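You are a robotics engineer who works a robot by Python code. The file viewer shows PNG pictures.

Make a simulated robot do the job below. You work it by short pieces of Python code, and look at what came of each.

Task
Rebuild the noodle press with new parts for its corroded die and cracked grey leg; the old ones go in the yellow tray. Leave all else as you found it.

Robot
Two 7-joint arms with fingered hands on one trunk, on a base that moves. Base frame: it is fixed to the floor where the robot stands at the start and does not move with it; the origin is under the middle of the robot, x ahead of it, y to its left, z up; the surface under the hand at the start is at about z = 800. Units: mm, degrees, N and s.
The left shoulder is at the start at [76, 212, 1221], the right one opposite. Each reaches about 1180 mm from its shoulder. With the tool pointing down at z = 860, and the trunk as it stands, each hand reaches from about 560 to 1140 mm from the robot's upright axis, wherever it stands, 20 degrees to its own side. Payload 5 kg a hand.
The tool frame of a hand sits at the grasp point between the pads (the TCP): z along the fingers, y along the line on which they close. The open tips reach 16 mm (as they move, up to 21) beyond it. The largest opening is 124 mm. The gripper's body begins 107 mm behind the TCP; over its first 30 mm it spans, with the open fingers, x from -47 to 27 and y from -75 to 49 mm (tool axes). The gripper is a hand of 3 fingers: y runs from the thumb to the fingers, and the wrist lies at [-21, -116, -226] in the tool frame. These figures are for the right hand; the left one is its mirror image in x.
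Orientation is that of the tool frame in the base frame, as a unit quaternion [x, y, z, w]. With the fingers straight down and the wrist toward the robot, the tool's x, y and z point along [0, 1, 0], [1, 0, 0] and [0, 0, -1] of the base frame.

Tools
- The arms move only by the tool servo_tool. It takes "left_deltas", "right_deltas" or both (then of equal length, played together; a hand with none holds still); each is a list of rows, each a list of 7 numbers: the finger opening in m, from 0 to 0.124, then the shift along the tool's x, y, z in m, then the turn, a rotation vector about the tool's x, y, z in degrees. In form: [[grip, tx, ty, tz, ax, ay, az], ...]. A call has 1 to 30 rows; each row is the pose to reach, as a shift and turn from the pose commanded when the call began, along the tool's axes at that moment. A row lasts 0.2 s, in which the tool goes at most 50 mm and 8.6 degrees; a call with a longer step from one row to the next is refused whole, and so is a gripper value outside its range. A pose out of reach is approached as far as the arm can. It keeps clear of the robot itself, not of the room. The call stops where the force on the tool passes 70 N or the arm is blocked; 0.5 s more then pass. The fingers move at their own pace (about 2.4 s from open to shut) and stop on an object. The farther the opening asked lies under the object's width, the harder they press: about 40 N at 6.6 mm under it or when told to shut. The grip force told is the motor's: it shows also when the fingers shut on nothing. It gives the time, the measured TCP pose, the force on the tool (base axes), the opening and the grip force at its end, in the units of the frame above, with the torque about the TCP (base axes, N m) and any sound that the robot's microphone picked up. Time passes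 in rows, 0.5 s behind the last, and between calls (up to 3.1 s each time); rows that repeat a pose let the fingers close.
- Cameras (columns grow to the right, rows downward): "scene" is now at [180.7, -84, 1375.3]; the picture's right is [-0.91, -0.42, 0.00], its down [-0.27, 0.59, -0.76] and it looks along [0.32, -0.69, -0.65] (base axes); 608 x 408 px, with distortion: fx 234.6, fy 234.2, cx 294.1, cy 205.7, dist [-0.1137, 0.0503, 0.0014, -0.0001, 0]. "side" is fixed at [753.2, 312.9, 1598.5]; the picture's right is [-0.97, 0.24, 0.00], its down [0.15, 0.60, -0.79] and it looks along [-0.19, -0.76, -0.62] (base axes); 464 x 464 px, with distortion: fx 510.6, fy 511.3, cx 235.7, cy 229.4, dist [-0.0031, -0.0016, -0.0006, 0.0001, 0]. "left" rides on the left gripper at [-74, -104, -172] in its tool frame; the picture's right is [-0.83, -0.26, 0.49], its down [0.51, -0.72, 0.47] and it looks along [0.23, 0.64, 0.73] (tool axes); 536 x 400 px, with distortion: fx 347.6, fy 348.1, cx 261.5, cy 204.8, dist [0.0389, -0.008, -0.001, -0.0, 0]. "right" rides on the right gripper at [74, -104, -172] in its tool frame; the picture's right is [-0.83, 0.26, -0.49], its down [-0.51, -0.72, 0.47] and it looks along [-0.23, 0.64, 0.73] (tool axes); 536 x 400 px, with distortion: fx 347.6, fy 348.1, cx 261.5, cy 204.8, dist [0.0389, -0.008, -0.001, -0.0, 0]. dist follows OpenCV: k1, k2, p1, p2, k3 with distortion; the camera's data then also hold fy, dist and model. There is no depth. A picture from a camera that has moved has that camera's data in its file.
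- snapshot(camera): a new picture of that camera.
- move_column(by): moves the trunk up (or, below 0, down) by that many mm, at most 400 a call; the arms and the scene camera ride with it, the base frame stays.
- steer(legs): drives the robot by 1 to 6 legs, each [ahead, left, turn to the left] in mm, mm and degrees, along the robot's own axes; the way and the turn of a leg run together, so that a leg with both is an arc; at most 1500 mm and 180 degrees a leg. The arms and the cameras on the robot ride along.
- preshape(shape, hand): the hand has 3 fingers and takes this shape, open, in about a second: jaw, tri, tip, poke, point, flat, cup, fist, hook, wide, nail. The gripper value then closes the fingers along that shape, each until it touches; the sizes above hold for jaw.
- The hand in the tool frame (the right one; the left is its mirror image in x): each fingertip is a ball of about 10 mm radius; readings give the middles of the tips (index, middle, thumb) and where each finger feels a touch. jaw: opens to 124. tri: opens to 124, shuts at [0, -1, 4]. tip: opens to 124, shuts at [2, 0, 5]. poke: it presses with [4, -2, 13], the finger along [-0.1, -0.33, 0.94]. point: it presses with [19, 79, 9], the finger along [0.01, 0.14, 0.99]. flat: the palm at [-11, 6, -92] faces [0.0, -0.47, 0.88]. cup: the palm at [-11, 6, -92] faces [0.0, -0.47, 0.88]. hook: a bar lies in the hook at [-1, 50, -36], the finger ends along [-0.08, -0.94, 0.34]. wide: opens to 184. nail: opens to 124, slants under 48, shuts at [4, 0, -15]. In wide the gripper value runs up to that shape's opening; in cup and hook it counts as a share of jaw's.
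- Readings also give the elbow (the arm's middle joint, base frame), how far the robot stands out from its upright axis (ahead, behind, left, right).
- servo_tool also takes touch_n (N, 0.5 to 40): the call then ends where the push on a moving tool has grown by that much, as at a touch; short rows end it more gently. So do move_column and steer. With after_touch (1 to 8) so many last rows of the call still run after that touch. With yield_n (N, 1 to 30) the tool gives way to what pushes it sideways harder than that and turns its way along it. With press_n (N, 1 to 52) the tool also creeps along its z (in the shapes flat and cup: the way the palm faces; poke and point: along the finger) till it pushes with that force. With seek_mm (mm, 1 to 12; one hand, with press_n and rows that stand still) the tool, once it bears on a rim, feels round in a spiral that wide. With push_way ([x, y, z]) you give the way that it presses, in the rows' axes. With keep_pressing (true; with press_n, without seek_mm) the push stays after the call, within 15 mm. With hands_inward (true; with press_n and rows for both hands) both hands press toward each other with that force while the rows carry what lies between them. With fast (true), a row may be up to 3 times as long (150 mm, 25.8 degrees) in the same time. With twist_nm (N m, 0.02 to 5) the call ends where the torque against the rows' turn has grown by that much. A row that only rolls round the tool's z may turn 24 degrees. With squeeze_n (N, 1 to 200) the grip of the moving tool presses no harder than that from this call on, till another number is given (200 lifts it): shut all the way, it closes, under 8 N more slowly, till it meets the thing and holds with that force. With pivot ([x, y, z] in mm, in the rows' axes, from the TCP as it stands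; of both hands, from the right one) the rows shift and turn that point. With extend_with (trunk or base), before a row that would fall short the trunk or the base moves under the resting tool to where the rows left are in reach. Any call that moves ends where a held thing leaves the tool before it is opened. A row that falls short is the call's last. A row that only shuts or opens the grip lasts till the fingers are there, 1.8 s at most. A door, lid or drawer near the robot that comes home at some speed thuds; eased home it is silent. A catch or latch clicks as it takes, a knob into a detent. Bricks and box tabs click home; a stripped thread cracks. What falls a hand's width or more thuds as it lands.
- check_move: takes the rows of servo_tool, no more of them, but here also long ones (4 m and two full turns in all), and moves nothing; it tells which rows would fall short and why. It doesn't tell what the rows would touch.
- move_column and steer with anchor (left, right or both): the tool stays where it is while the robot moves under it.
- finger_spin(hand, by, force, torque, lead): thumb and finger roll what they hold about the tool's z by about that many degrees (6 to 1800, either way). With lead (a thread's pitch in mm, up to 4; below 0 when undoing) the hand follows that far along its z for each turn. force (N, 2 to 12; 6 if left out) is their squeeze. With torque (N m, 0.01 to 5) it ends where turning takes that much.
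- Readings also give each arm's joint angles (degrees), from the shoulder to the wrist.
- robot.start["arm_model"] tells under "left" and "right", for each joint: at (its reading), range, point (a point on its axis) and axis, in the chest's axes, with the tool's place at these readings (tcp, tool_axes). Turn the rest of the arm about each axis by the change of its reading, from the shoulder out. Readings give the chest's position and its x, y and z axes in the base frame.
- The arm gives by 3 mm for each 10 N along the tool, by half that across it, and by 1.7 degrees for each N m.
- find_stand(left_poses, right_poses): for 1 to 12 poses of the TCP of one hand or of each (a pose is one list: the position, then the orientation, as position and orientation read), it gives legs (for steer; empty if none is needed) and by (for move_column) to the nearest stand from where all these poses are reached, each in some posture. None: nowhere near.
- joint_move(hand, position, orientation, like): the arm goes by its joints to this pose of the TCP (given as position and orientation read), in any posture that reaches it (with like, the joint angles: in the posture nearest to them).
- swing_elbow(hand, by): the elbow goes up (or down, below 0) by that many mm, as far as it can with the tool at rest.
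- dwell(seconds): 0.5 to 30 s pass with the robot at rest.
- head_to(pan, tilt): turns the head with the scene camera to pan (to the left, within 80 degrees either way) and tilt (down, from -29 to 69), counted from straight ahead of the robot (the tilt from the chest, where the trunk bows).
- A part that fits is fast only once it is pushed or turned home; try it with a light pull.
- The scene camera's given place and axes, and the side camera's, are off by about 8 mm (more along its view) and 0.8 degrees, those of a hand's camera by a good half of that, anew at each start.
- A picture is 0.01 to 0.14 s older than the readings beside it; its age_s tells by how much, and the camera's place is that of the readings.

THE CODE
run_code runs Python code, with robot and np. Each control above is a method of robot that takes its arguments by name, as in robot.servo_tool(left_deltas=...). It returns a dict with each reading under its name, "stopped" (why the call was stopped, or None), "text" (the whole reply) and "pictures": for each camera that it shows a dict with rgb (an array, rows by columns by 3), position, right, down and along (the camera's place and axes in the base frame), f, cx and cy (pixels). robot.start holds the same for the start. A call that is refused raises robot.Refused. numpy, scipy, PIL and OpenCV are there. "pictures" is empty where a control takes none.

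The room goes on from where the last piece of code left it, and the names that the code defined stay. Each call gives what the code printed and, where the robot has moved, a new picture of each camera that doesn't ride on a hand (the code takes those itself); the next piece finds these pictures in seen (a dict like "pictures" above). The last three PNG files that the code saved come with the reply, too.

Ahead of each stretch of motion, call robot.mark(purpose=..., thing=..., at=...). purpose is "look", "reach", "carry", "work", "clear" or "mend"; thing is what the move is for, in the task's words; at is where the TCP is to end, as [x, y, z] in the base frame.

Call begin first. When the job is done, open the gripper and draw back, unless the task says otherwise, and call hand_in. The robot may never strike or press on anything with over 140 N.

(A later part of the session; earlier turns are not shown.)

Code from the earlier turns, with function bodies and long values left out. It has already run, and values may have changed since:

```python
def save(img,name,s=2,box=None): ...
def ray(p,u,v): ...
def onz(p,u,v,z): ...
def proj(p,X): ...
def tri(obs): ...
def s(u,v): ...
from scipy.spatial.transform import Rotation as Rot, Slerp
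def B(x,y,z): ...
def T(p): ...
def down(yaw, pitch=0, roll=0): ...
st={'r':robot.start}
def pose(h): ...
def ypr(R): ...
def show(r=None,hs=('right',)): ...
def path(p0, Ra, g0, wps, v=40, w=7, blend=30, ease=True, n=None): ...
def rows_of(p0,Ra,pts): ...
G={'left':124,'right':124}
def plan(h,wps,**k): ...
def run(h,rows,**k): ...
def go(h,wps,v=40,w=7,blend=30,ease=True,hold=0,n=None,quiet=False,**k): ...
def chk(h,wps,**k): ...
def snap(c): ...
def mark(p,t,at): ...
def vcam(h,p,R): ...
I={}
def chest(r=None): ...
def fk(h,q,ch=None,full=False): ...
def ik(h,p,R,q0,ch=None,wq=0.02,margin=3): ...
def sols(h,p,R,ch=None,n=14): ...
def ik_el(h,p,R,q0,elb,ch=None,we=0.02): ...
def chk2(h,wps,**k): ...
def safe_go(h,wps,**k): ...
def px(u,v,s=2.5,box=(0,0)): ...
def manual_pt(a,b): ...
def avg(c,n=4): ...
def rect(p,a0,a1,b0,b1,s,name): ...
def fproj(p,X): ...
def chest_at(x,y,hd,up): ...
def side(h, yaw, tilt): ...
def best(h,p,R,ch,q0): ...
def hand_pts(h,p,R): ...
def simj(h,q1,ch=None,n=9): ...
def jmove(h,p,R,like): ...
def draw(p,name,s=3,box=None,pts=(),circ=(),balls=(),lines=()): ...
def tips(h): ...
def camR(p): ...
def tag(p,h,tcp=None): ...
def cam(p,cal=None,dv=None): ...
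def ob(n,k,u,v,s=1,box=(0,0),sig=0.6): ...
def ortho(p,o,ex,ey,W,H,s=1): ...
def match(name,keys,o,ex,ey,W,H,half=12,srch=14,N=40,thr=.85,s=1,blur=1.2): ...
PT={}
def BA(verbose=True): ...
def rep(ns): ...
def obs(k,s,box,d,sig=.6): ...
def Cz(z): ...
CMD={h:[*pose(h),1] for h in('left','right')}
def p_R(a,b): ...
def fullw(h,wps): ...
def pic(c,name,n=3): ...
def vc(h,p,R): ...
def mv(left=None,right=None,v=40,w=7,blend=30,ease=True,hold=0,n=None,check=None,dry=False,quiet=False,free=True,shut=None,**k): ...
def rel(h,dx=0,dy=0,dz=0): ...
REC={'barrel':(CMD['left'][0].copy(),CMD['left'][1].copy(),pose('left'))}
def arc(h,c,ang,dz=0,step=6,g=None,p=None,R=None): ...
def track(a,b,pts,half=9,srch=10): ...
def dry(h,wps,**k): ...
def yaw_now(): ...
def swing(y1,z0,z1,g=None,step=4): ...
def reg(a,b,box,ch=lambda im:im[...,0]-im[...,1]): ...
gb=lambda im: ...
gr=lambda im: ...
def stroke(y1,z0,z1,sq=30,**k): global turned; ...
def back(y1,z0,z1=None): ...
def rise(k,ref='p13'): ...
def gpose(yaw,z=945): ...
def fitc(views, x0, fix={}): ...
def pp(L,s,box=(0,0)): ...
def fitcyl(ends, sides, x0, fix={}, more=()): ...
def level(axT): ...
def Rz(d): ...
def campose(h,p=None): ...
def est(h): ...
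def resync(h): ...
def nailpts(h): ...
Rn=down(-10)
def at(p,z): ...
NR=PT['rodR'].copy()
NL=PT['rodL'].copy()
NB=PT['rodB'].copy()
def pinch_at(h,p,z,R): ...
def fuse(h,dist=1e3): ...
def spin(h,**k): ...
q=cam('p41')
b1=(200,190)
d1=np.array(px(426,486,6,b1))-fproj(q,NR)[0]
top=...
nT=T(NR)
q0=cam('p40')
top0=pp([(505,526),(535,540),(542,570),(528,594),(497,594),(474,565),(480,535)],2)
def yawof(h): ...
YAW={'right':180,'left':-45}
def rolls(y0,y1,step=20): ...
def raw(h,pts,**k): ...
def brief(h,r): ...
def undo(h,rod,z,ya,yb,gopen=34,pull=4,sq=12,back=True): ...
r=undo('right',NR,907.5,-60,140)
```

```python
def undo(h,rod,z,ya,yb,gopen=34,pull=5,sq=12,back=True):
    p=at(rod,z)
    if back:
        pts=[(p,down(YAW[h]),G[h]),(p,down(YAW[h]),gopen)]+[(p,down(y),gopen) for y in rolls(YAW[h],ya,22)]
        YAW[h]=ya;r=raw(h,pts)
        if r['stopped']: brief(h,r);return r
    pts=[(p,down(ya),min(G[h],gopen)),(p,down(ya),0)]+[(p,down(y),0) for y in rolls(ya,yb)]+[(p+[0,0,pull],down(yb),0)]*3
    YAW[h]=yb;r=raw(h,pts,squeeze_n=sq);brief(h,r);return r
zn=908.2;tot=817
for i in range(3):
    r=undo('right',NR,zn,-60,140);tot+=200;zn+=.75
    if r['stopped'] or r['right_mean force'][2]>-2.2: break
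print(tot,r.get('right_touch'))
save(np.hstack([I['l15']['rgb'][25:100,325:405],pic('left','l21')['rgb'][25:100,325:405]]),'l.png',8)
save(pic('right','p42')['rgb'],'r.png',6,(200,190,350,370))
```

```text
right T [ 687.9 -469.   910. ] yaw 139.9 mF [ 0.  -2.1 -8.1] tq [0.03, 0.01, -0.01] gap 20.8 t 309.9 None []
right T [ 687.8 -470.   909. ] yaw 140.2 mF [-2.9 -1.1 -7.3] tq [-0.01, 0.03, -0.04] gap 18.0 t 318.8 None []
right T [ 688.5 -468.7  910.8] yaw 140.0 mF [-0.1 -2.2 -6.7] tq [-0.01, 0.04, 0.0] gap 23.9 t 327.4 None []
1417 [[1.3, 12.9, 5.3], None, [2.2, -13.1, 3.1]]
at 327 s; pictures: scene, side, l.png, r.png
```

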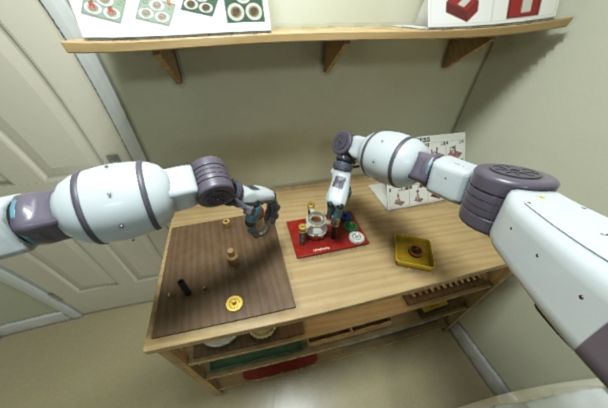

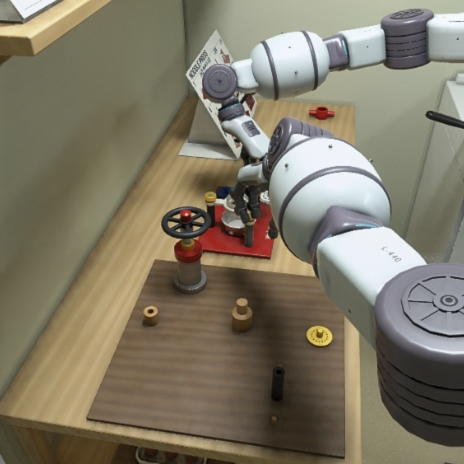

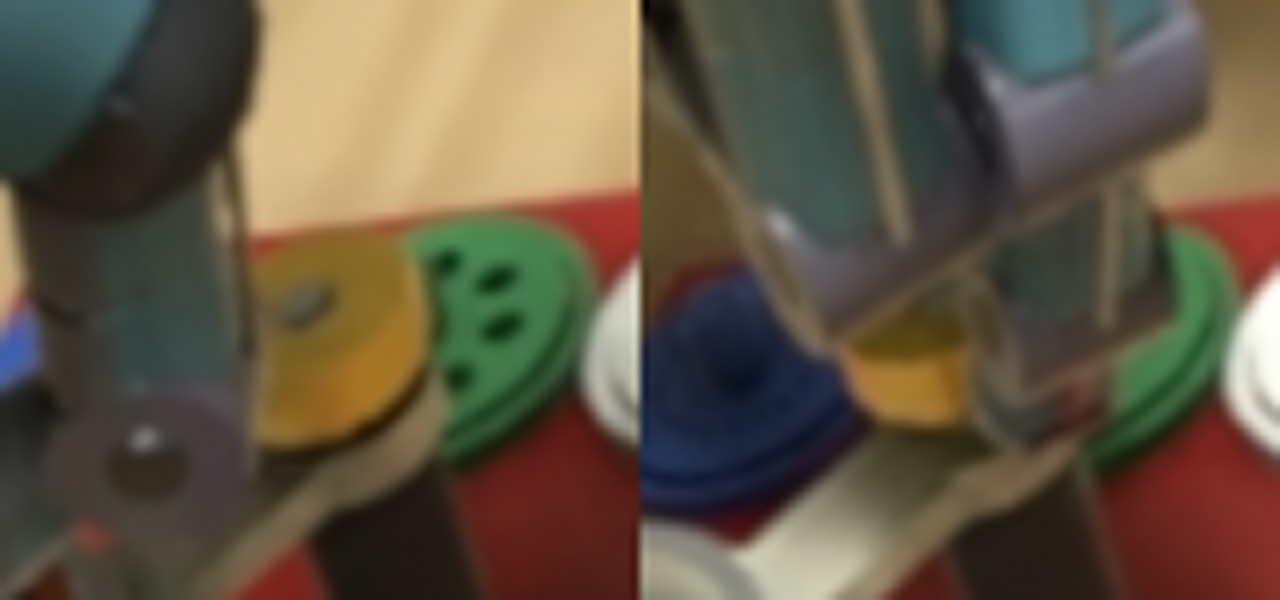

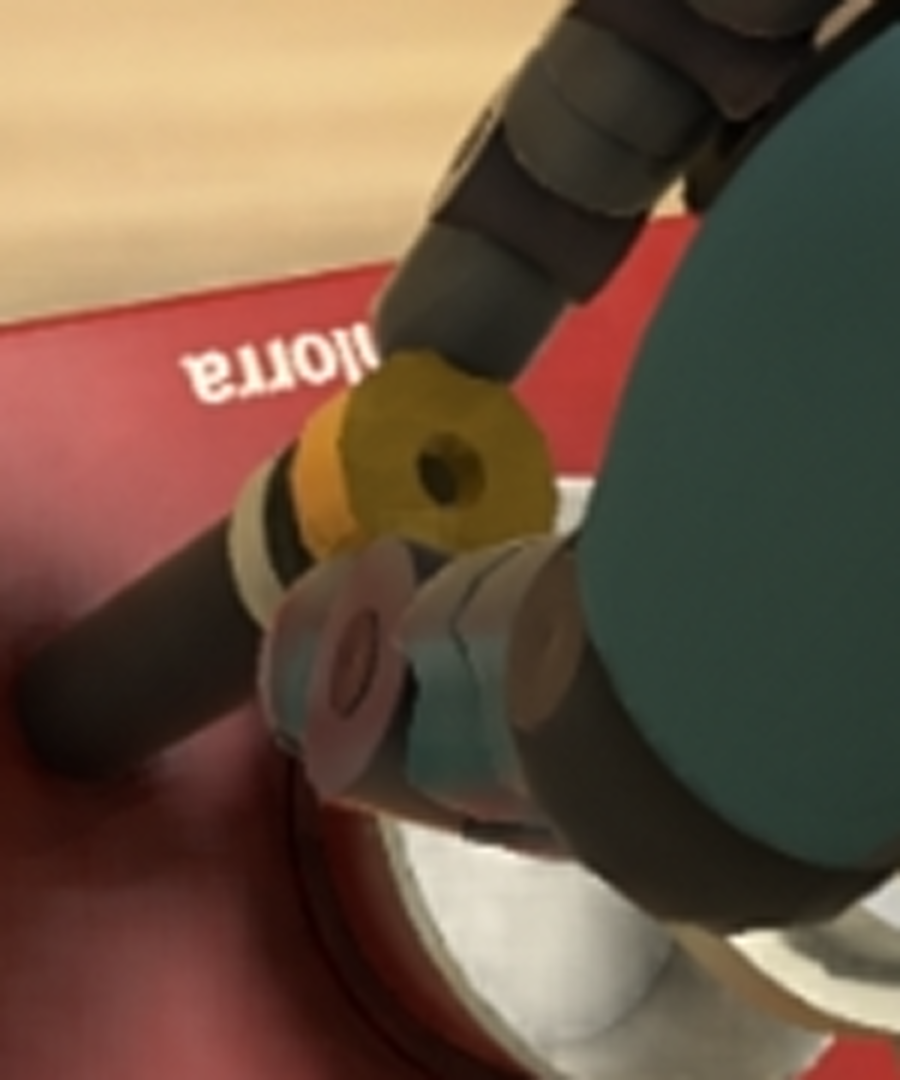

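```python
for i in range(4):
    r=undo('right',NR,zn,-65,160);tot+=225;zn+=.78
    if r['stopped'] or r['right_mean force'][2]>-2.2: break
print(tot,r.get('right_touch'))
save(np.hstack([I['l15']['rgb'][25:100,325:405],pic('left','l22')['rgb'][25:100,325:405]]),'l.png',8)
save(pic('right','p43')['rgb'],'r.png',6,(200,190,350,370))
```

```text
right T [ 687.6 -467.3  914.3] yaw 160.1 mF [ 0.3 -0.5 -0.3] tq [-0.01, 0.0, 0.02] gap 23.1 t 336.2 None []
1642 [[2.7, 14.3, 4.9], None, [0.4, -13.3, 3.0]]
at 336 s; pictures: scene, side, l.png, r.png
```

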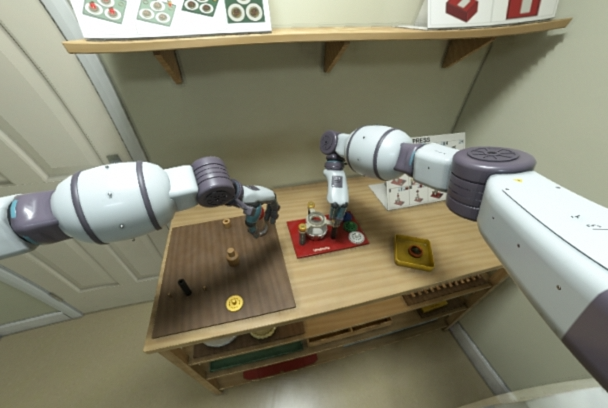

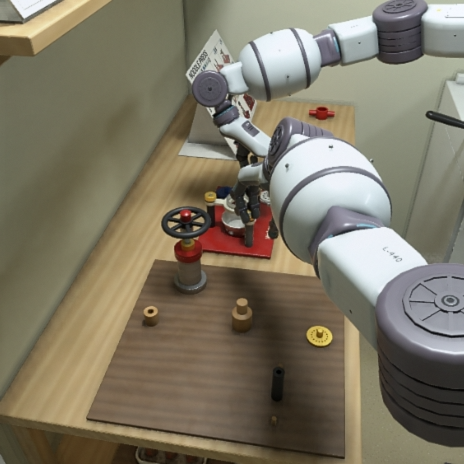

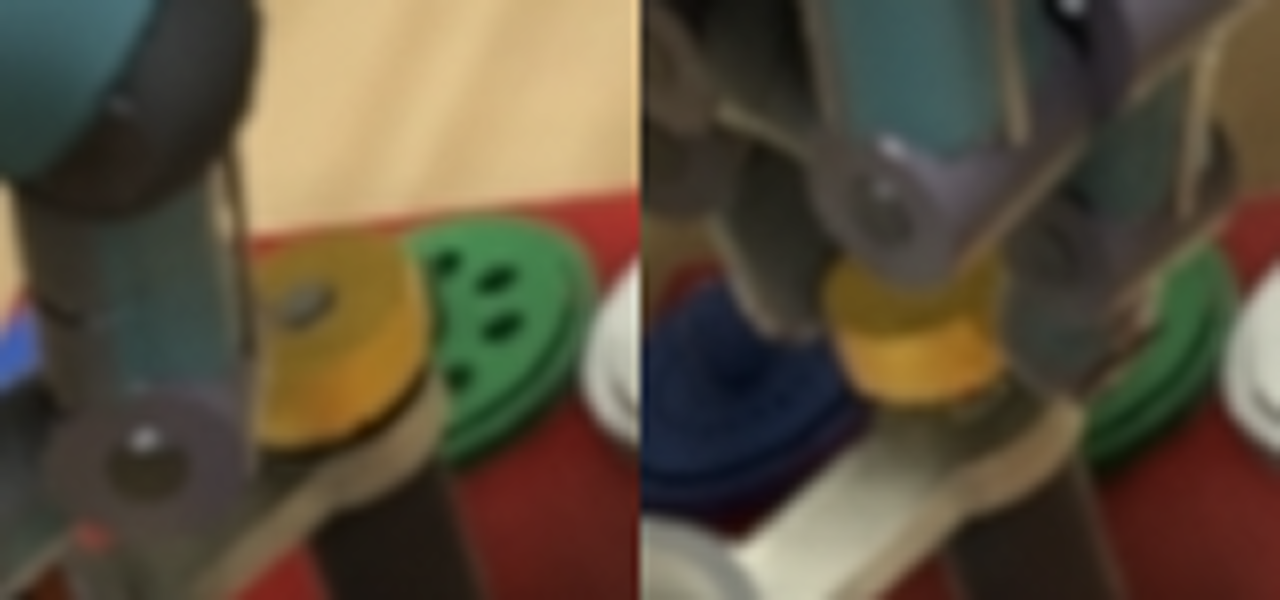

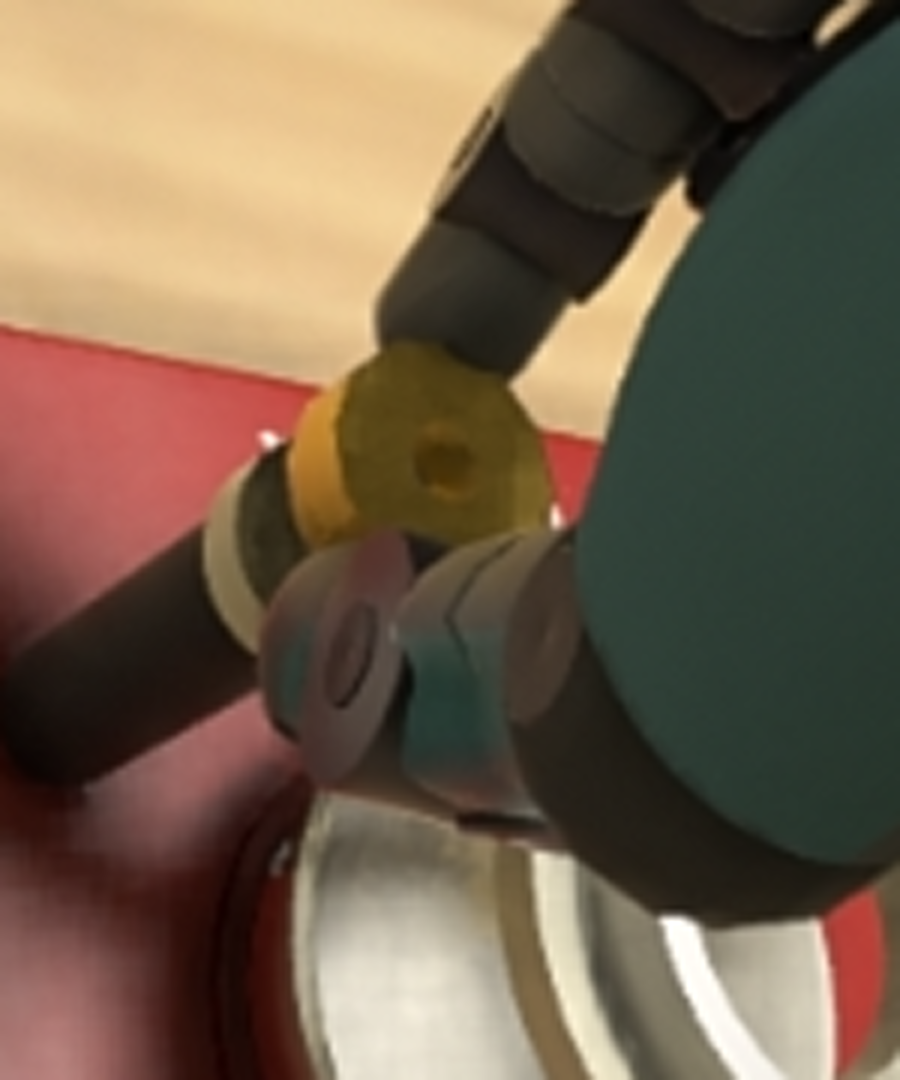

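```python
def yawpath(h,pts):
    # pts: (p,yaw,g); splits big turns so that the way round is kept
    out=[];p0=CMD[h][0];y0=YAW[h];g0=G[h]
    for p,y,g in pts:
        g=g0 if g is None else g;n=int(abs(y-y0)//170)+1
        for i in range(1,n+1): out.append((p0+(np.array(p)-p0)*i/n,down(y0+(y-y0)*i/n),g0+(g-g0)*i/n))
        p0,y0,g0=np.array(p),y,g
    return out,y0
def top(left=None,right=None,**k):
    W={};Y={}
    for h,x in(('left',left),('right',right)):
        if x: W[h],Y[h]=yawpath(h,x)
    k.setdefault('w',8.2)
    r=mv(**W,**k)
    if not k.get('dry'):
        for h in W: YAW[h]=Y[h]+((ypr(CMD[h][1])[0]-Y[h]+180)%360-180)
    return r
SN={'R':B(575,-520,800),'B':B(570,-590,800),'L':B(590,-215,805.5)}
mark('carry','front right nut',SN['R']+[0,0,13])
top(right=[(rel('right',dz=14),160,None),(rel('right',-10,-5,36),145,None),(SN['R']+[0,0,110],85,None),(SN['R']+[0,0,26],55,None)],v=25,blend=20)
save(pic('right','p44')['rgb'],'r.png',2)
mv(right=[(SN['R']+[0,0,7],)],n=6,ease=False,touch_n=2.5)
```

```text
right T [ 574.8 -518.7  824.6] ypr [55.2  0.1  0.5] F_T [ 0.6 -0.5 -0.5] tq [0.0, 0.02, -0.04] gap 22.8 gf 11.8 q [91.1, 60.0, -103.9, 97.3, 103.4, -31.7, -39.8] elbT [ 181.1 -815.6 1251.2]
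time_s: 339.7 | right_touch: [[3.2, 14.1, 5.0], -, [-0.1, -12.8, 3.3]] | right joints allow a turn about the tool's z of: [10.0, -160.0]
STOPPED: stopped in row 5 (right hand): the force on the tool changed by as much as was asked; the commanded pose now lies on the row's line, as far along as the tool got
right T [ 574.5 -518.3  816.4] ypr [55.3  0.2  0.4] F_T [ 0.5  0.4 -0.5] tq [-0.02, 0.01, 0.01] gap 22.8 gf 11.6 q [90.0, 59.7, -103.4, 96.8, 103.4, -31.2, -40.5] elbT [ 178.9 -811.6 1243.8]
time_s: 341.2 | right_touch: [[2.6, 13.6, 4.8], -, [0.1, -12.7, 2.9]] | right joints allow a turn about the tool's z of: [10.0, -160.0] | stopped in row 5 (right hand): the force on the tool changed by as much as was asked; the commanded pose now lies on the row's line, as far along as the tool got
at 341 s; pictures: scene, side, r.png
```

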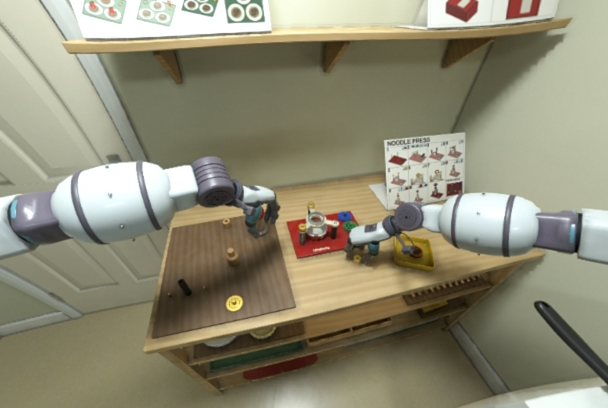

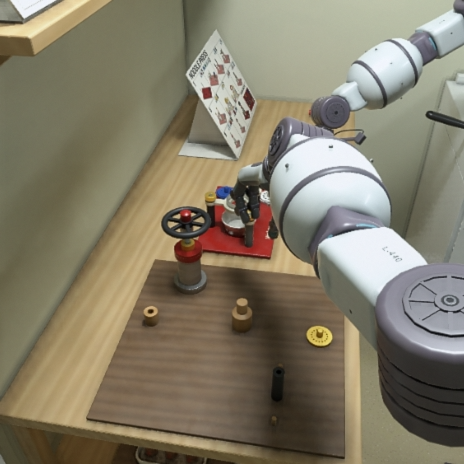

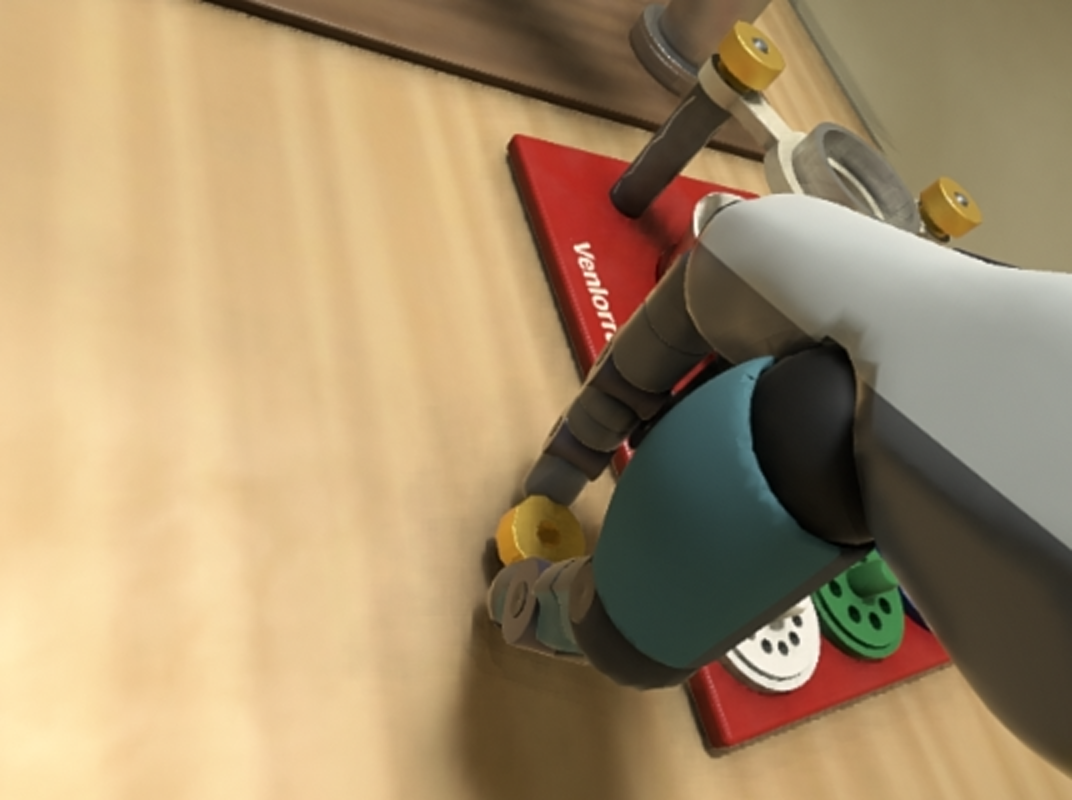

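```python
REC['nutR']=(CMD['right'][0].copy(),CMD['right'][1].copy())
mark('clear','front right nut',rel('right',dz=50))
mv(right=[(CMD['right'][0],None,22)],n=1,shut=36,quiet=True,free=False)
pic('right','p45')
mark('reach','back nut',at(NB,905.5))
top(right=[(rel('right',dz=60),50,36),(B(660,-480,960),5,38),(at(NB,950),-55,38),(at(NB,925),-65,38)],v=32,blend=45)
pic('right','p46')
mv(right=[(at(NB,905.5),None,36)],v=10,hold=1)
print(nailpts('right'),T(NB))
def rng_check(h,ys):
    for y in ys:
        t=robot.check_move(**{h+'_deltas':[[0.036,0,0,0,0,0,float(-(a-YAW[h]))] for a in rolls(YAW[h],y)]})['text'];print(y,t.split('\n')[0][:150])
rng_check('right',(120,140,160,-85))
save(I['p45']['rgb'],'r.png',6,(200,200,350,370))
```

```text
right T [ 793.2 -410.8  926.1] ypr [-65.1   0.    0.1] F_T [-0.6  0.1  0.1] tq [0.0, 0.03, 0.01] gap 38.6 gf 0.0 q [94.5, 23.1, -92.8, 75.5, 46.5, -94.0, 112.8] elbT [ 395.5 -601.1 1235.9]
time_s: 346.9 | right joints allow a turn about the tool's z of: [80.0, -190.0]
right T [ 791.3 -409.   907.1] ypr [-65.1   0.    0.1] F_T [-0.2 -0.2 -0.4] tq [-0.02, 0.0, 0.0] gap 37.6 gf 0.0 q [93.1, 22.6, -92.9, 74.5, 45.5, -92.9, 113.1] elbT [ 398.3 -595.4 1225. ]
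time_s: 348.2 | right joints allow a turn about the tool's z of: [80.0, -180.0]
[array([ 803.1, -434.4,  902.5]), array([ 778.4, -410.9,  964.7]), array([ 779.4, -382.6,  903.5])] [ 793.  -408.5  905.7]
120 every row is in reach
140 right hand would fall short: row 11, 12 (row 11: the arm is stretched; short by 2.0 mm and 8.0 degrees; the last pose is in reach with the trunk moved
160 right hand would fall short: row 11, 12, 13 (row 11: the arm is stretched; short by 1.0 mm and 10.0 degrees; the last pose is in reach with the trunk 
-85 every row is in reach
at 348 s; pictures: scene, side, r.png
```

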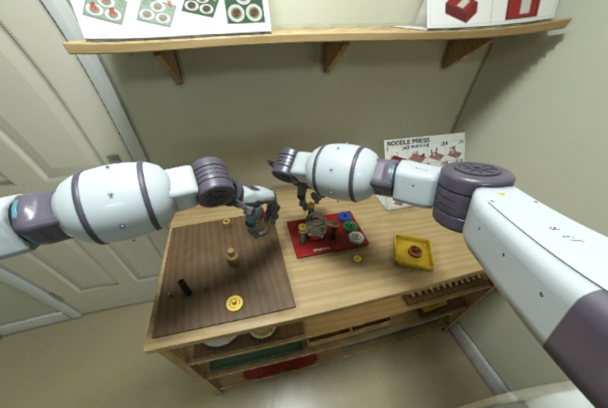

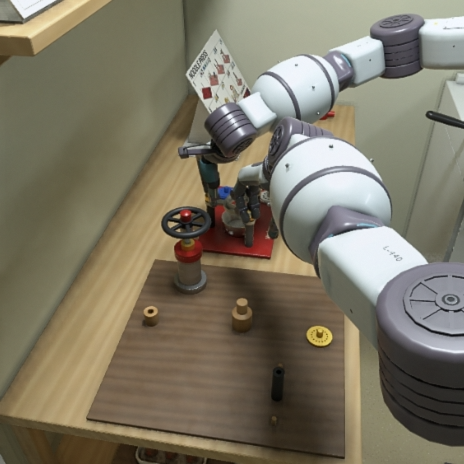

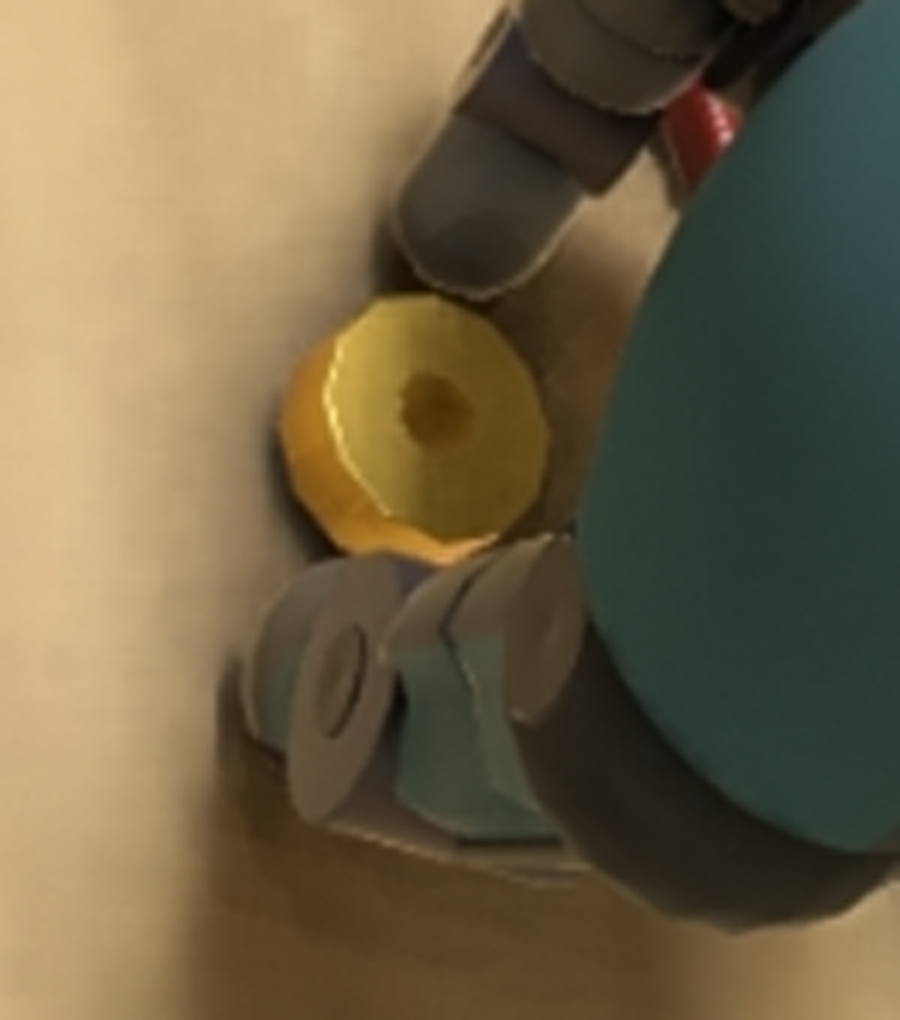

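```python
def undo(h,rod,z,ya,yb,gopen=34,pull=5,sq=12,back=True):
    p=at(rod,z)
    if back:
        pts=[(p,down(YAW[h]),G[h]),(p,down(YAW[h]),gopen)]+[(p,down(y),gopen) for y in rolls(YAW[h],ya,22)]
        YAW[h]=ya;r=raw(h,pts)
        if r['stopped']: brief(h,r);return r
    pts=[(p,down(ya),min(G[h],gopen)),(p,down(ya),0)]+[(p,down(y),0) for y in rolls(ya,yb)]
    if pull: pts+=[(p+[0,0,pull],down(yb),0)]*3
    YAW[h]=yb;r=raw(h,pts,squeeze_n=sq);brief(h,r);return r
mark('work','back nut',at(NB,911))
pic('left','l23')
zn=905.5;tot=0
r=undo('right',NB,zn,-65,115,pull=0,sq=18,back=False);tot+=180;zn+=.6
for i in range(3):
    if r['stopped']: break
    r=undo('right',NB,zn,-80,115,pull=0);tot+=195;zn+=.68
print(tot)
save(pic('right','p47')['rgb'],'r.png',5,(200,190,350,370))
```

```text
right T [ 793.1 -409.6  906.5] yaw 114.9 mF [-1.1  3.   1.4] tq [0.1, -0.01, -0.01] gap 21.6 t 352.5 None []
right T [ 786.1 -411.2  907. ] yaw 114.8 mF [-19.4  -2.2   1. ] tq [0.1, 0.0, 0.03] gap 19.7 t 360.4 None []
right T [ 793.3 -408.2  908.1] yaw 114.7 mF [3.6 2.7 1.4] tq [0.0, -0.02, -0.01] gap 21.8 t 368.7 None []
right T [ 793.  -409.2  908.8] yaw 114.8 mF [-1.4  3.2  1. ] tq [0.08, -0.04, -0.03] gap 18.7 t 376.9 None []
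765
at 377 s; pictures: scene, side, r.png
```

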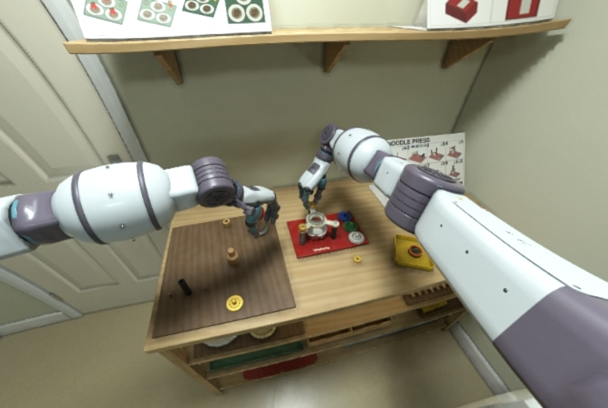

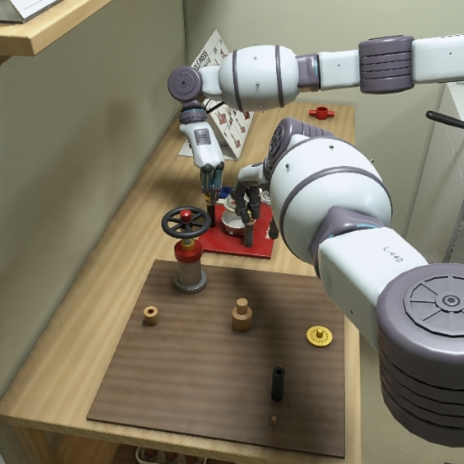

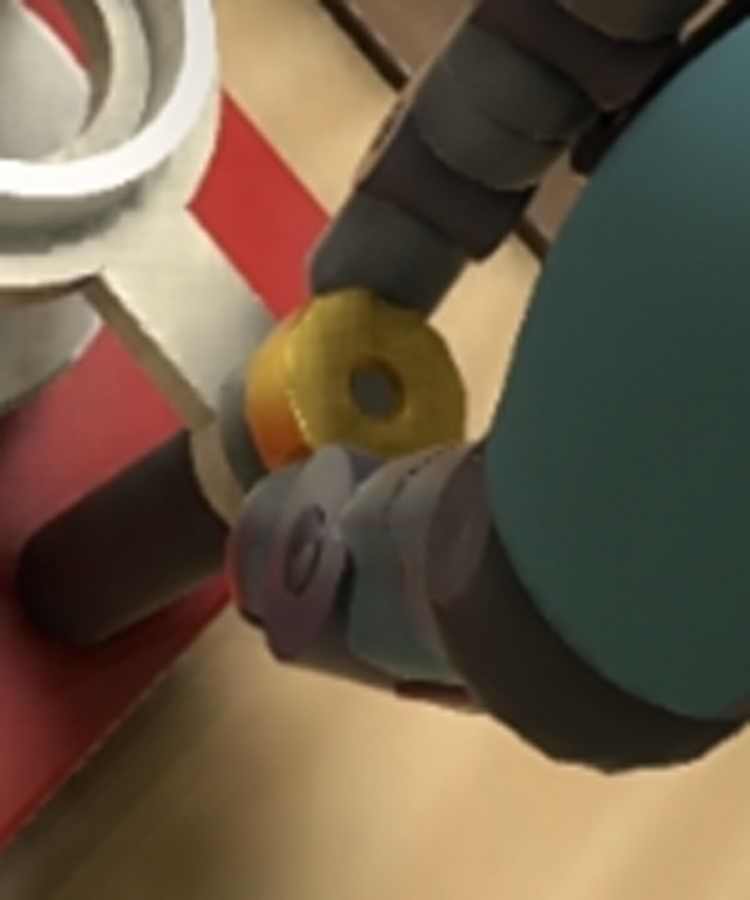

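```python
def undo(h,rod,z,ya,yb,gopen=34,pull=5,sq=12,back=True):
    p=at(rod,z)
    if back:
        pts=[(p,down(YAW[h]),G[h]),(p,down(YAW[h]),gopen)]+[(p,down(y),gopen) for y in rolls(YAW[h],ya,22)]
        YAW[h]=ya;r=raw(h,pts)
        if r['stopped']: brief(h,r);return r
        print('   before grip: off',T(est(h)[0]-p),'F',T(r[h+'_wrist_force']))
    pts=[(p,down(ya),min(G[h],gopen)),(p,down(ya),0)]+[(p,down(y),0) for y in rolls(ya,yb)]
    if pull: pts+=[(p+[0,0,pull],down(yb),0)]*3
    YAW[h]=yb;r=raw(h,pts,squeeze_n=sq);brief(h,r);return r
for i in range(6):
    pl=5 if tot+185>1400 else 0
    r=undo('right',NB,zn,-75,110,pull=pl);tot+=185;zn+=.64
    if r['stopped'] or (pl and r['right_mean force'][2]>-2.2): break
print(tot,r.get('right_touch'))
save(pic('right','p48')['rgb'],'r.png',5,(200,190,350,370))
```

```text
before grip: off [-1.4 -1.6  0.5] F [ 0.2 -0.4  1.5]
right T [ 792.4 -408.7  908.2] yaw 109.9 mF [0.  3.2 0.6] tq [0.07, -0.02, -0.01] gap 22.1 t 385.1 None []
   before grip: off [ 0.7 -1.9 -0.1] F [ 0.   0.7 -0.2]
right T [ 792.9 -409.1  908.9] yaw 109.8 mF [-1.4  1.4  0.1] tq [0.05, 0.02, -0.03] gap 17.7 t 393.2 None []
   before grip: off [-0.1 -0.9 -0.1] F [ 0.2 -0.   0. ]
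right T [ 792.7 -409.7  909.7] yaw 110.1 mF [2.2 4.4 1.1] tq [0.04, -0.02, -0.04] gap 20.5 t 401.1 None []
   before grip: off [-0.4 -1.7  0.2] F [0.1 0.3 0.5]
right T [ 793.  -409.1  915.2] yaw 110.0 mF [ 0.3  2.8 -1.3] tq [0.03, 0.01, -0.05] gap 22.8 t 409.6 None []
1505 [[1.2, 12.7, 5.5], None, [0.8, -12.9, 3.3]]
at 410 s; pictures: scene, side, r.png
```

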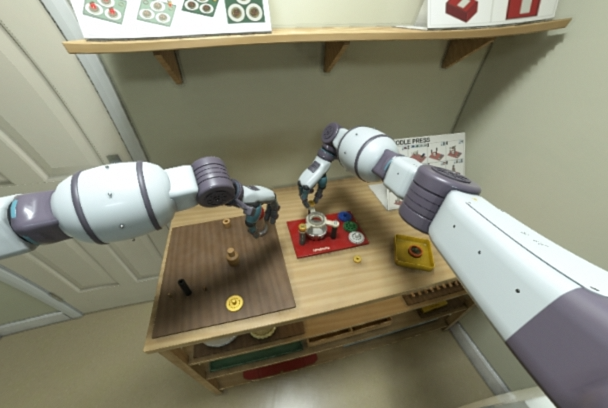

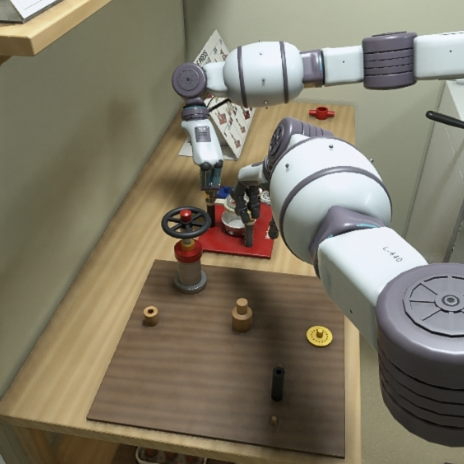

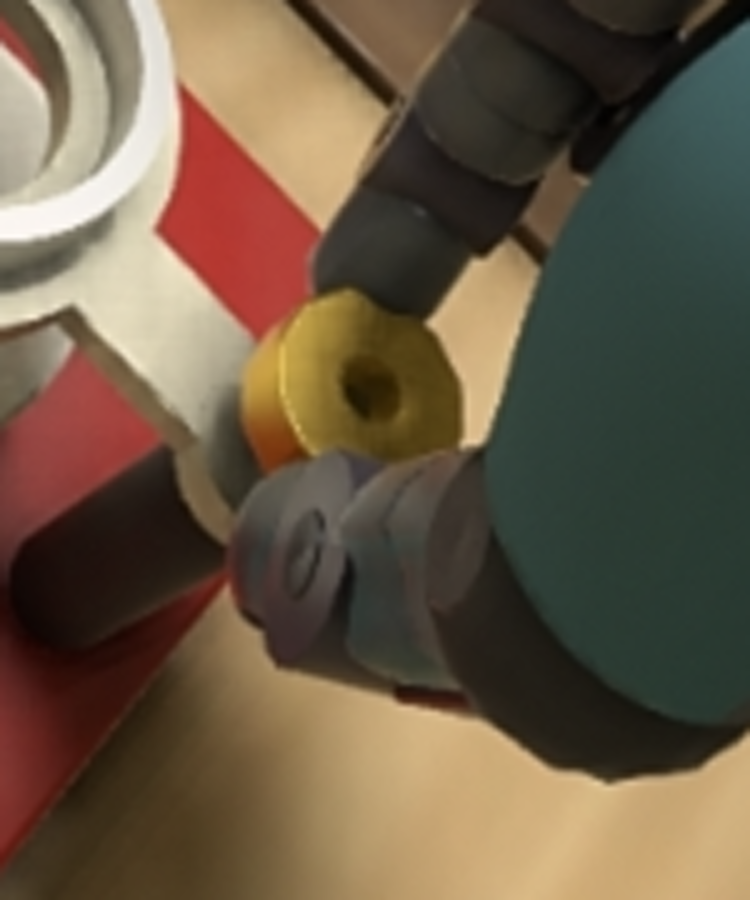

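```python
mark('carry','back nut',SN['B']+[0,0,16])
top(right=[(rel('right',dz=14),110,None),(rel('right',-25,-20,45),100,None),(SN['B']+B(20,0,120),55,None),(SN['B']+[0,0,28],40,None)],v=32,blend=30)
mv(right=[(SN['B']+[0,0,8],)],n=6,ease=False,touch_n=2.5)
REC['nutB']=(CMD['right'][0].copy(),CMD['right'][1].copy())
mark('clear','back nut',B(620,-620,960))
mv(right=[(CMD['right'][0],None,22)],n=1,shut=36,quiet=True,free=False)
pic('right','p49')
mark('reach','front left nut',at(NL,905.5))
r=robot.preshape(shape='tip',hand='left');st['r']=r;G['left']=124
YAW['left']=-45
top(right=[(rel('right',dz=50),38,40),(B(640,-625,960),15,60)],left=[(B(670,-310,965),-95,60),(at(NL,945),-135,40),(at(NL,925),-140,38)],v=32,blend=40)
print(st['r']['left_fingertips'])
save(pic('right','p50')['rgb'],'r.png',2);save(pic('left','l24')['rgb'],'l.png',2)
rng_check('left',(-160,30,50,70))
```

```text
right T [ 566.7 -590.7  830.3] ypr [39.9 -0.  -0.2] F_T [ 0.1  0.6 -0.8] tq [0.02, -0.02, -0.02] gap 22.6 gf 12.0 q [69.6, 66.2, -76.8, 98.6, 86.0, -36.3, -22.7] elbT [ 102.6 -830.8 1204.9]
time_s: 412.8 | right_touch: [[1.3, 12.7, 5.0], -, [1.1, -13.6, 4.0]] | right joints allow a turn about the tool's z of: [170.0, -160.0]
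STOPPED: stopped in row 5 (right hand): the force on the tool changed by as much as was asked; the commanded pose now lies on the row's line, as far along as the tool got
right T [ 570.1 -591.9  816.5] ypr [40.   0.  -0.3] F_T [-0.3  0.3 -0.2] tq [0.01, -0.04, -0.05] gap 22.7 gf 12.6 q [68.7, 65.4, -76.7, 97.4, 86.1, -35.5, -23.8] elbT [ 107.2 -827.9 1197. ]
time_s: 414.4 | right_touch: [[1.0, 10.6, 5.2], -, [1.1, -13.8, 3.1]] | right joints allow a turn about the tool's z of: [170.0, -160.0] | stopped in row 5 (right hand): the force on the tool changed by as much as was asked; the commanded pose now lies on the row's line, as far along as the tool got
left T [ 686.9 -348.9  925. ] ypr [-139.7    0.6   -0. ] F_T [ 0.1 -0.3  0.2] tq [-0.02, -0.01, -0.03] gap 37.7 gf 0.1 q [91.3, 12.5, -85.2, 57.3, 114.4, -82.7, -91.8] elbT [ 497.6   40.6 1208. ]
right T [ 641.2 -624.6  960.5] ypr [14.3 -0.2 -0.3] F_T [-0.2 -0.8 -1. ] tq [0.0, 0.02, 0.0] gap 58.1 gf 0.0 q [78.9, 65.9, -72.3, 100.8, 68.2, -48.6, 15.6] elbT [ 125.3 -834.7 1237.6]
time_s: 420.7 | left joints allow a turn about the tool's z of: [90.0, -240.0] | right joints allow a turn about the tool's z of: [150.0, -180.0]
[[-0.5, 26.6, 4.7], [12.4, -4.7, -59.3], [-0.7, -26.7, 2.4]]
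-160 every row is in reach
30 every row is in reach
50 every row is in reach
70 every row is in reach
at 421 s; pictures: scene, side, r.png, l.png
```

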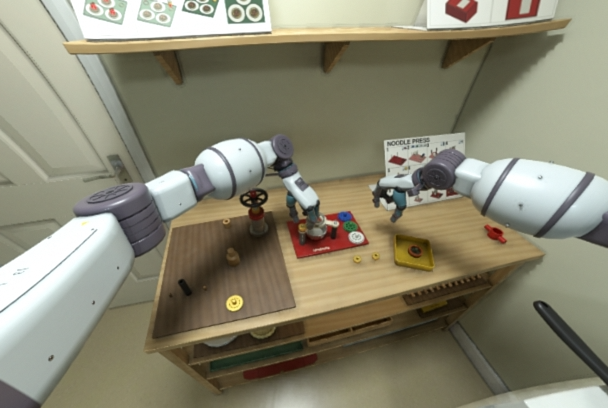

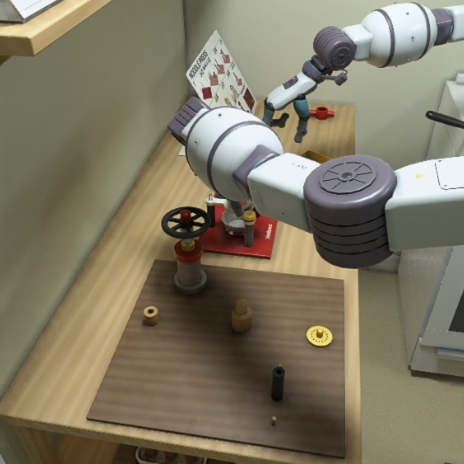

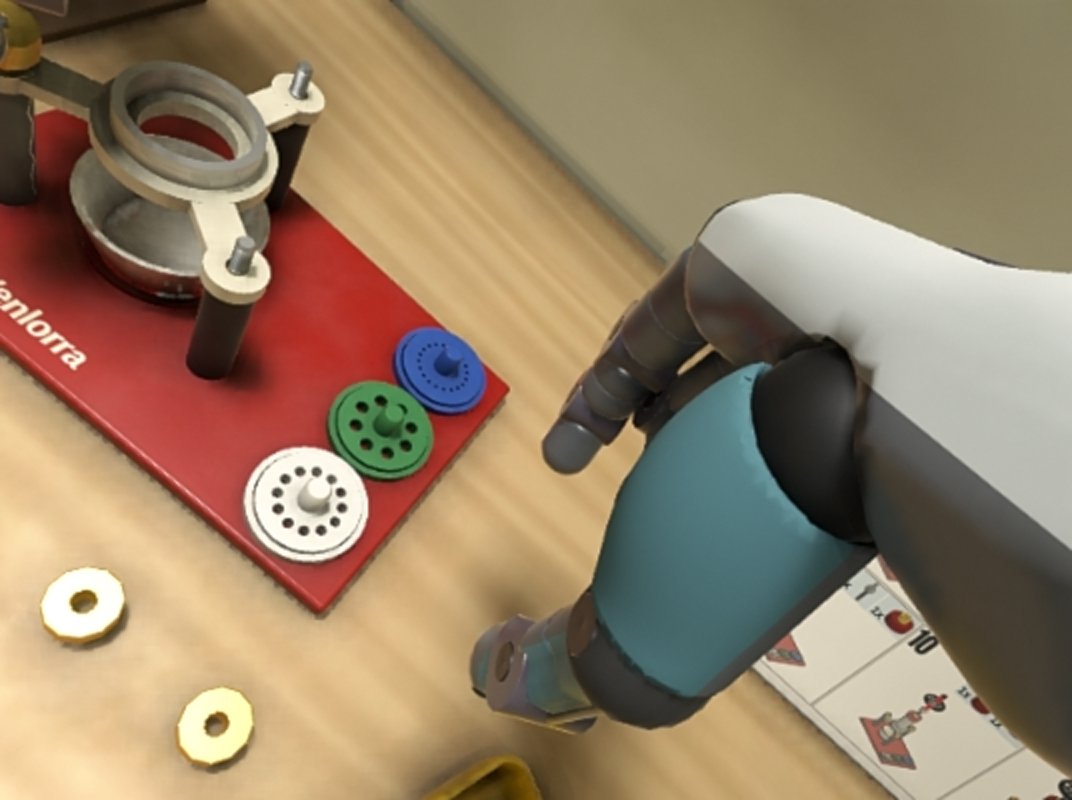

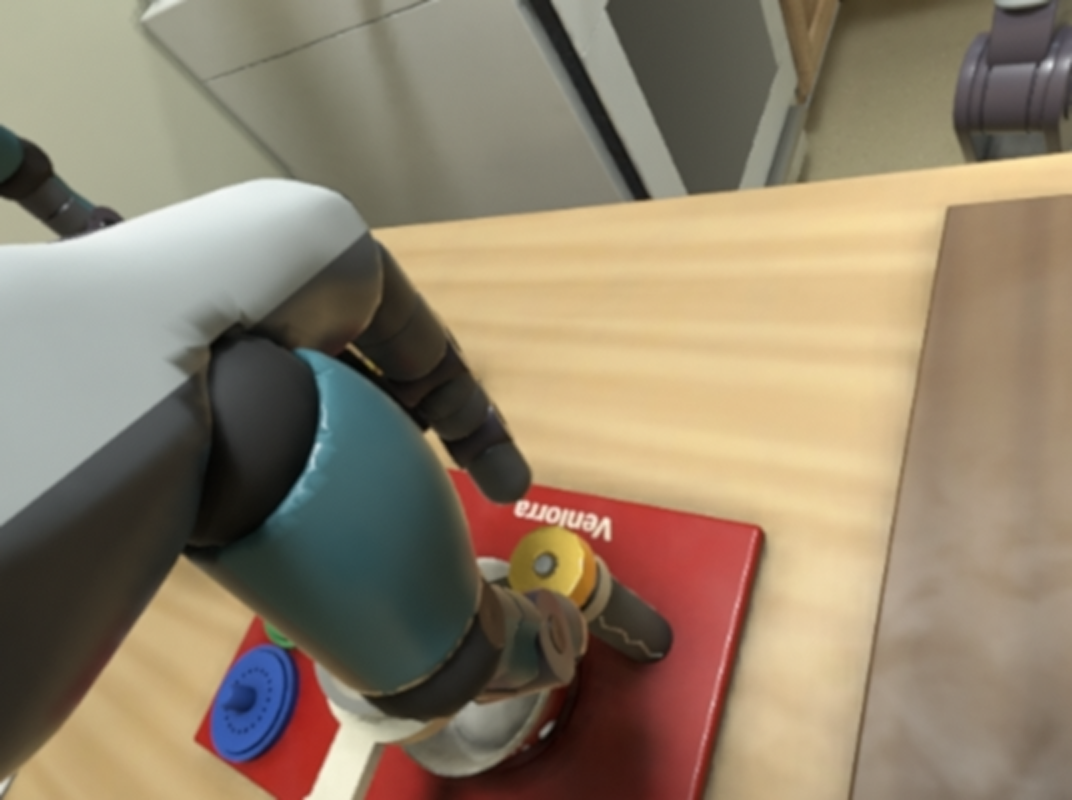

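```python
for k,n,uv in(('p50','rodR',px(245,243,2)),('p50','rodB',px(304,68,2)),('p50','baseBR',px(510,389,2)),('l24','rodL',px(545,565,2)),('l24','baseFL',px(760,526,2))):
    print(k,n,fproj(cam(k),PT[n])[0]-uv)
mv(left=[(at(NL,905.5),None,36)],v=10,hold=1,quiet=True);print(nailpts('left'),T(NL))
mark('work','front left nut',at(NL,911))
zn=905.5;tot=0
r=undo('left',NL,zn,-140,50,pull=0,sq=18,back=False);tot+=190;zn+=.65
for i in range(9):
    if r['stopped']: break
    pl=5 if tot+200>1400 else 0
    r=undo('left',NL,zn,-150,55,pull=pl);tot+=205;zn+=.71
    if r['stopped'] or (pl and r['left_mean force'][2]>-2.2): break
print(tot,r.get('left_touch'))
save(pic('left','l25')['rgb'],'l.png',5,(190,190,340,370))
```

```text
p50 rodR [ 0.1 -0.2]
p50 rodB [ 0.2 -0.9]
p50 baseBR [-0.4 -1. ]
l24 rodL [ 0.1 -0.2]
l24 baseFL [1.1 0.8]
[array([ 664.7, -366.6,  900. ]), array([ 699.8, -354.7,  962.7]), array([ 709.2, -329.2,  902.3])] [ 688.2 -347.8  906.1]
left T [ 695.5 -350.1  905.9] yaw 49.9 mF [ 21.3 -11.5   0.6] tq [-0.07, -0.08, 0.0] gap 13.8 t 426.3 None []
   before grip: off [-0.6 -1.9  1.4] F [-1.3 -2.7 -0.2]
left T [ 681.1 -346.8  907.8] yaw -69.1 mF [-0.6  5.6  7.4] tq [0.01, -0.03, 0.0] gap 20.1 t 434.4 stopped in row 8 (left hand): the held thing left the tool; the commanded pose is now the measured one ['stopped in row 8 (left hand): the held thing left the tool; the commanded pose is now the measured one']
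395 [[-0.9, 15.8, 5.6], None, [2.4, -11.1, 3.7]]
at 434 s; pictures: scene, side, l.png
```

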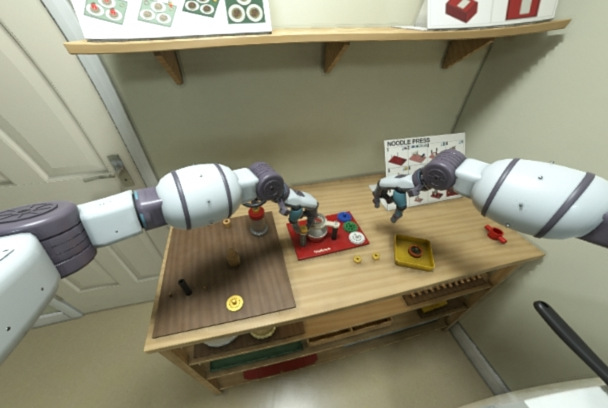

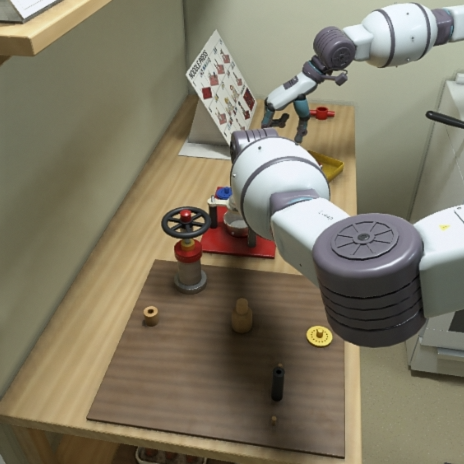

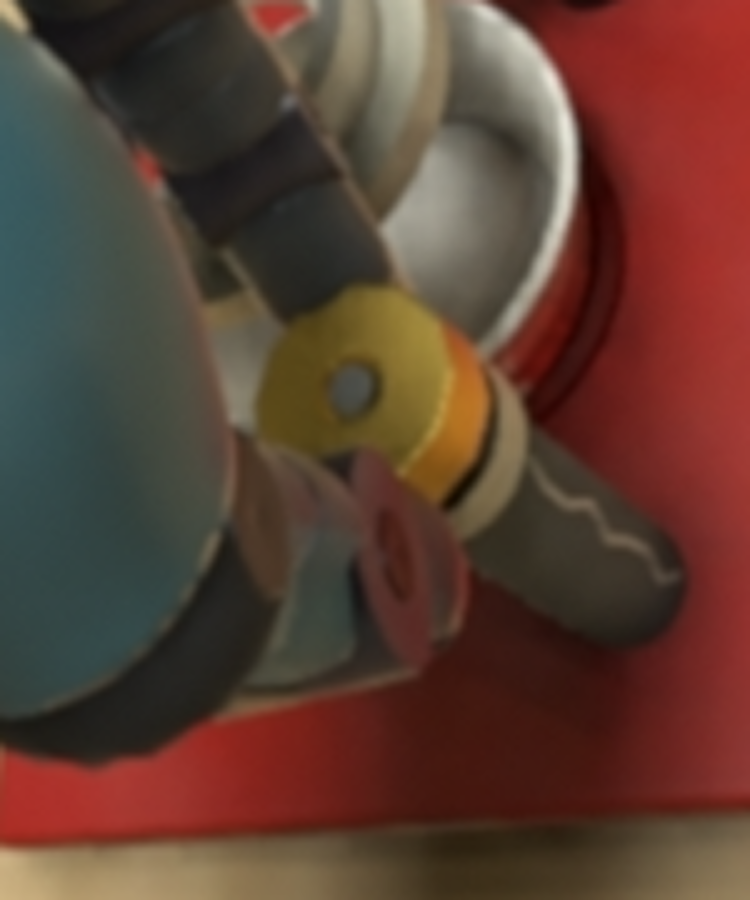

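```python
pic('right','p51');pic('side','d9')
print(track('p50','p51',[(122,121),(152,34),(158,243),(195,206),(225,178),(42,300),(107,362)]).round(2).tolist())
save(np.hstack([I['p50']['rgb'][:330,:280],I['p51']['rgb'][:330,:280]]),'r.png',2.5)
save(I['l25']['rgb'],'l.png',2)
print(st['r']['left_fingertips'],nailpts('left'))
```

```text
[[-2.79, 0.95], [-6.04, -1.93], [-0.35, 0.57], [-1.52, -0.66], [-2.32, -1.76], [0.55, -0.88], [0.51, -0.91]]
[[-1.6, 22.4, 4.0], [12.7, -3.1, -70.1], [3.9, -18.9, 3.7]] [array([ 687.5, -368.2,  903.4]), array([ 693. , -340.3,  977.8]), array([ 677.9, -327.7,  904.4])]
at 434 s; pictures: r.png, l.png
```

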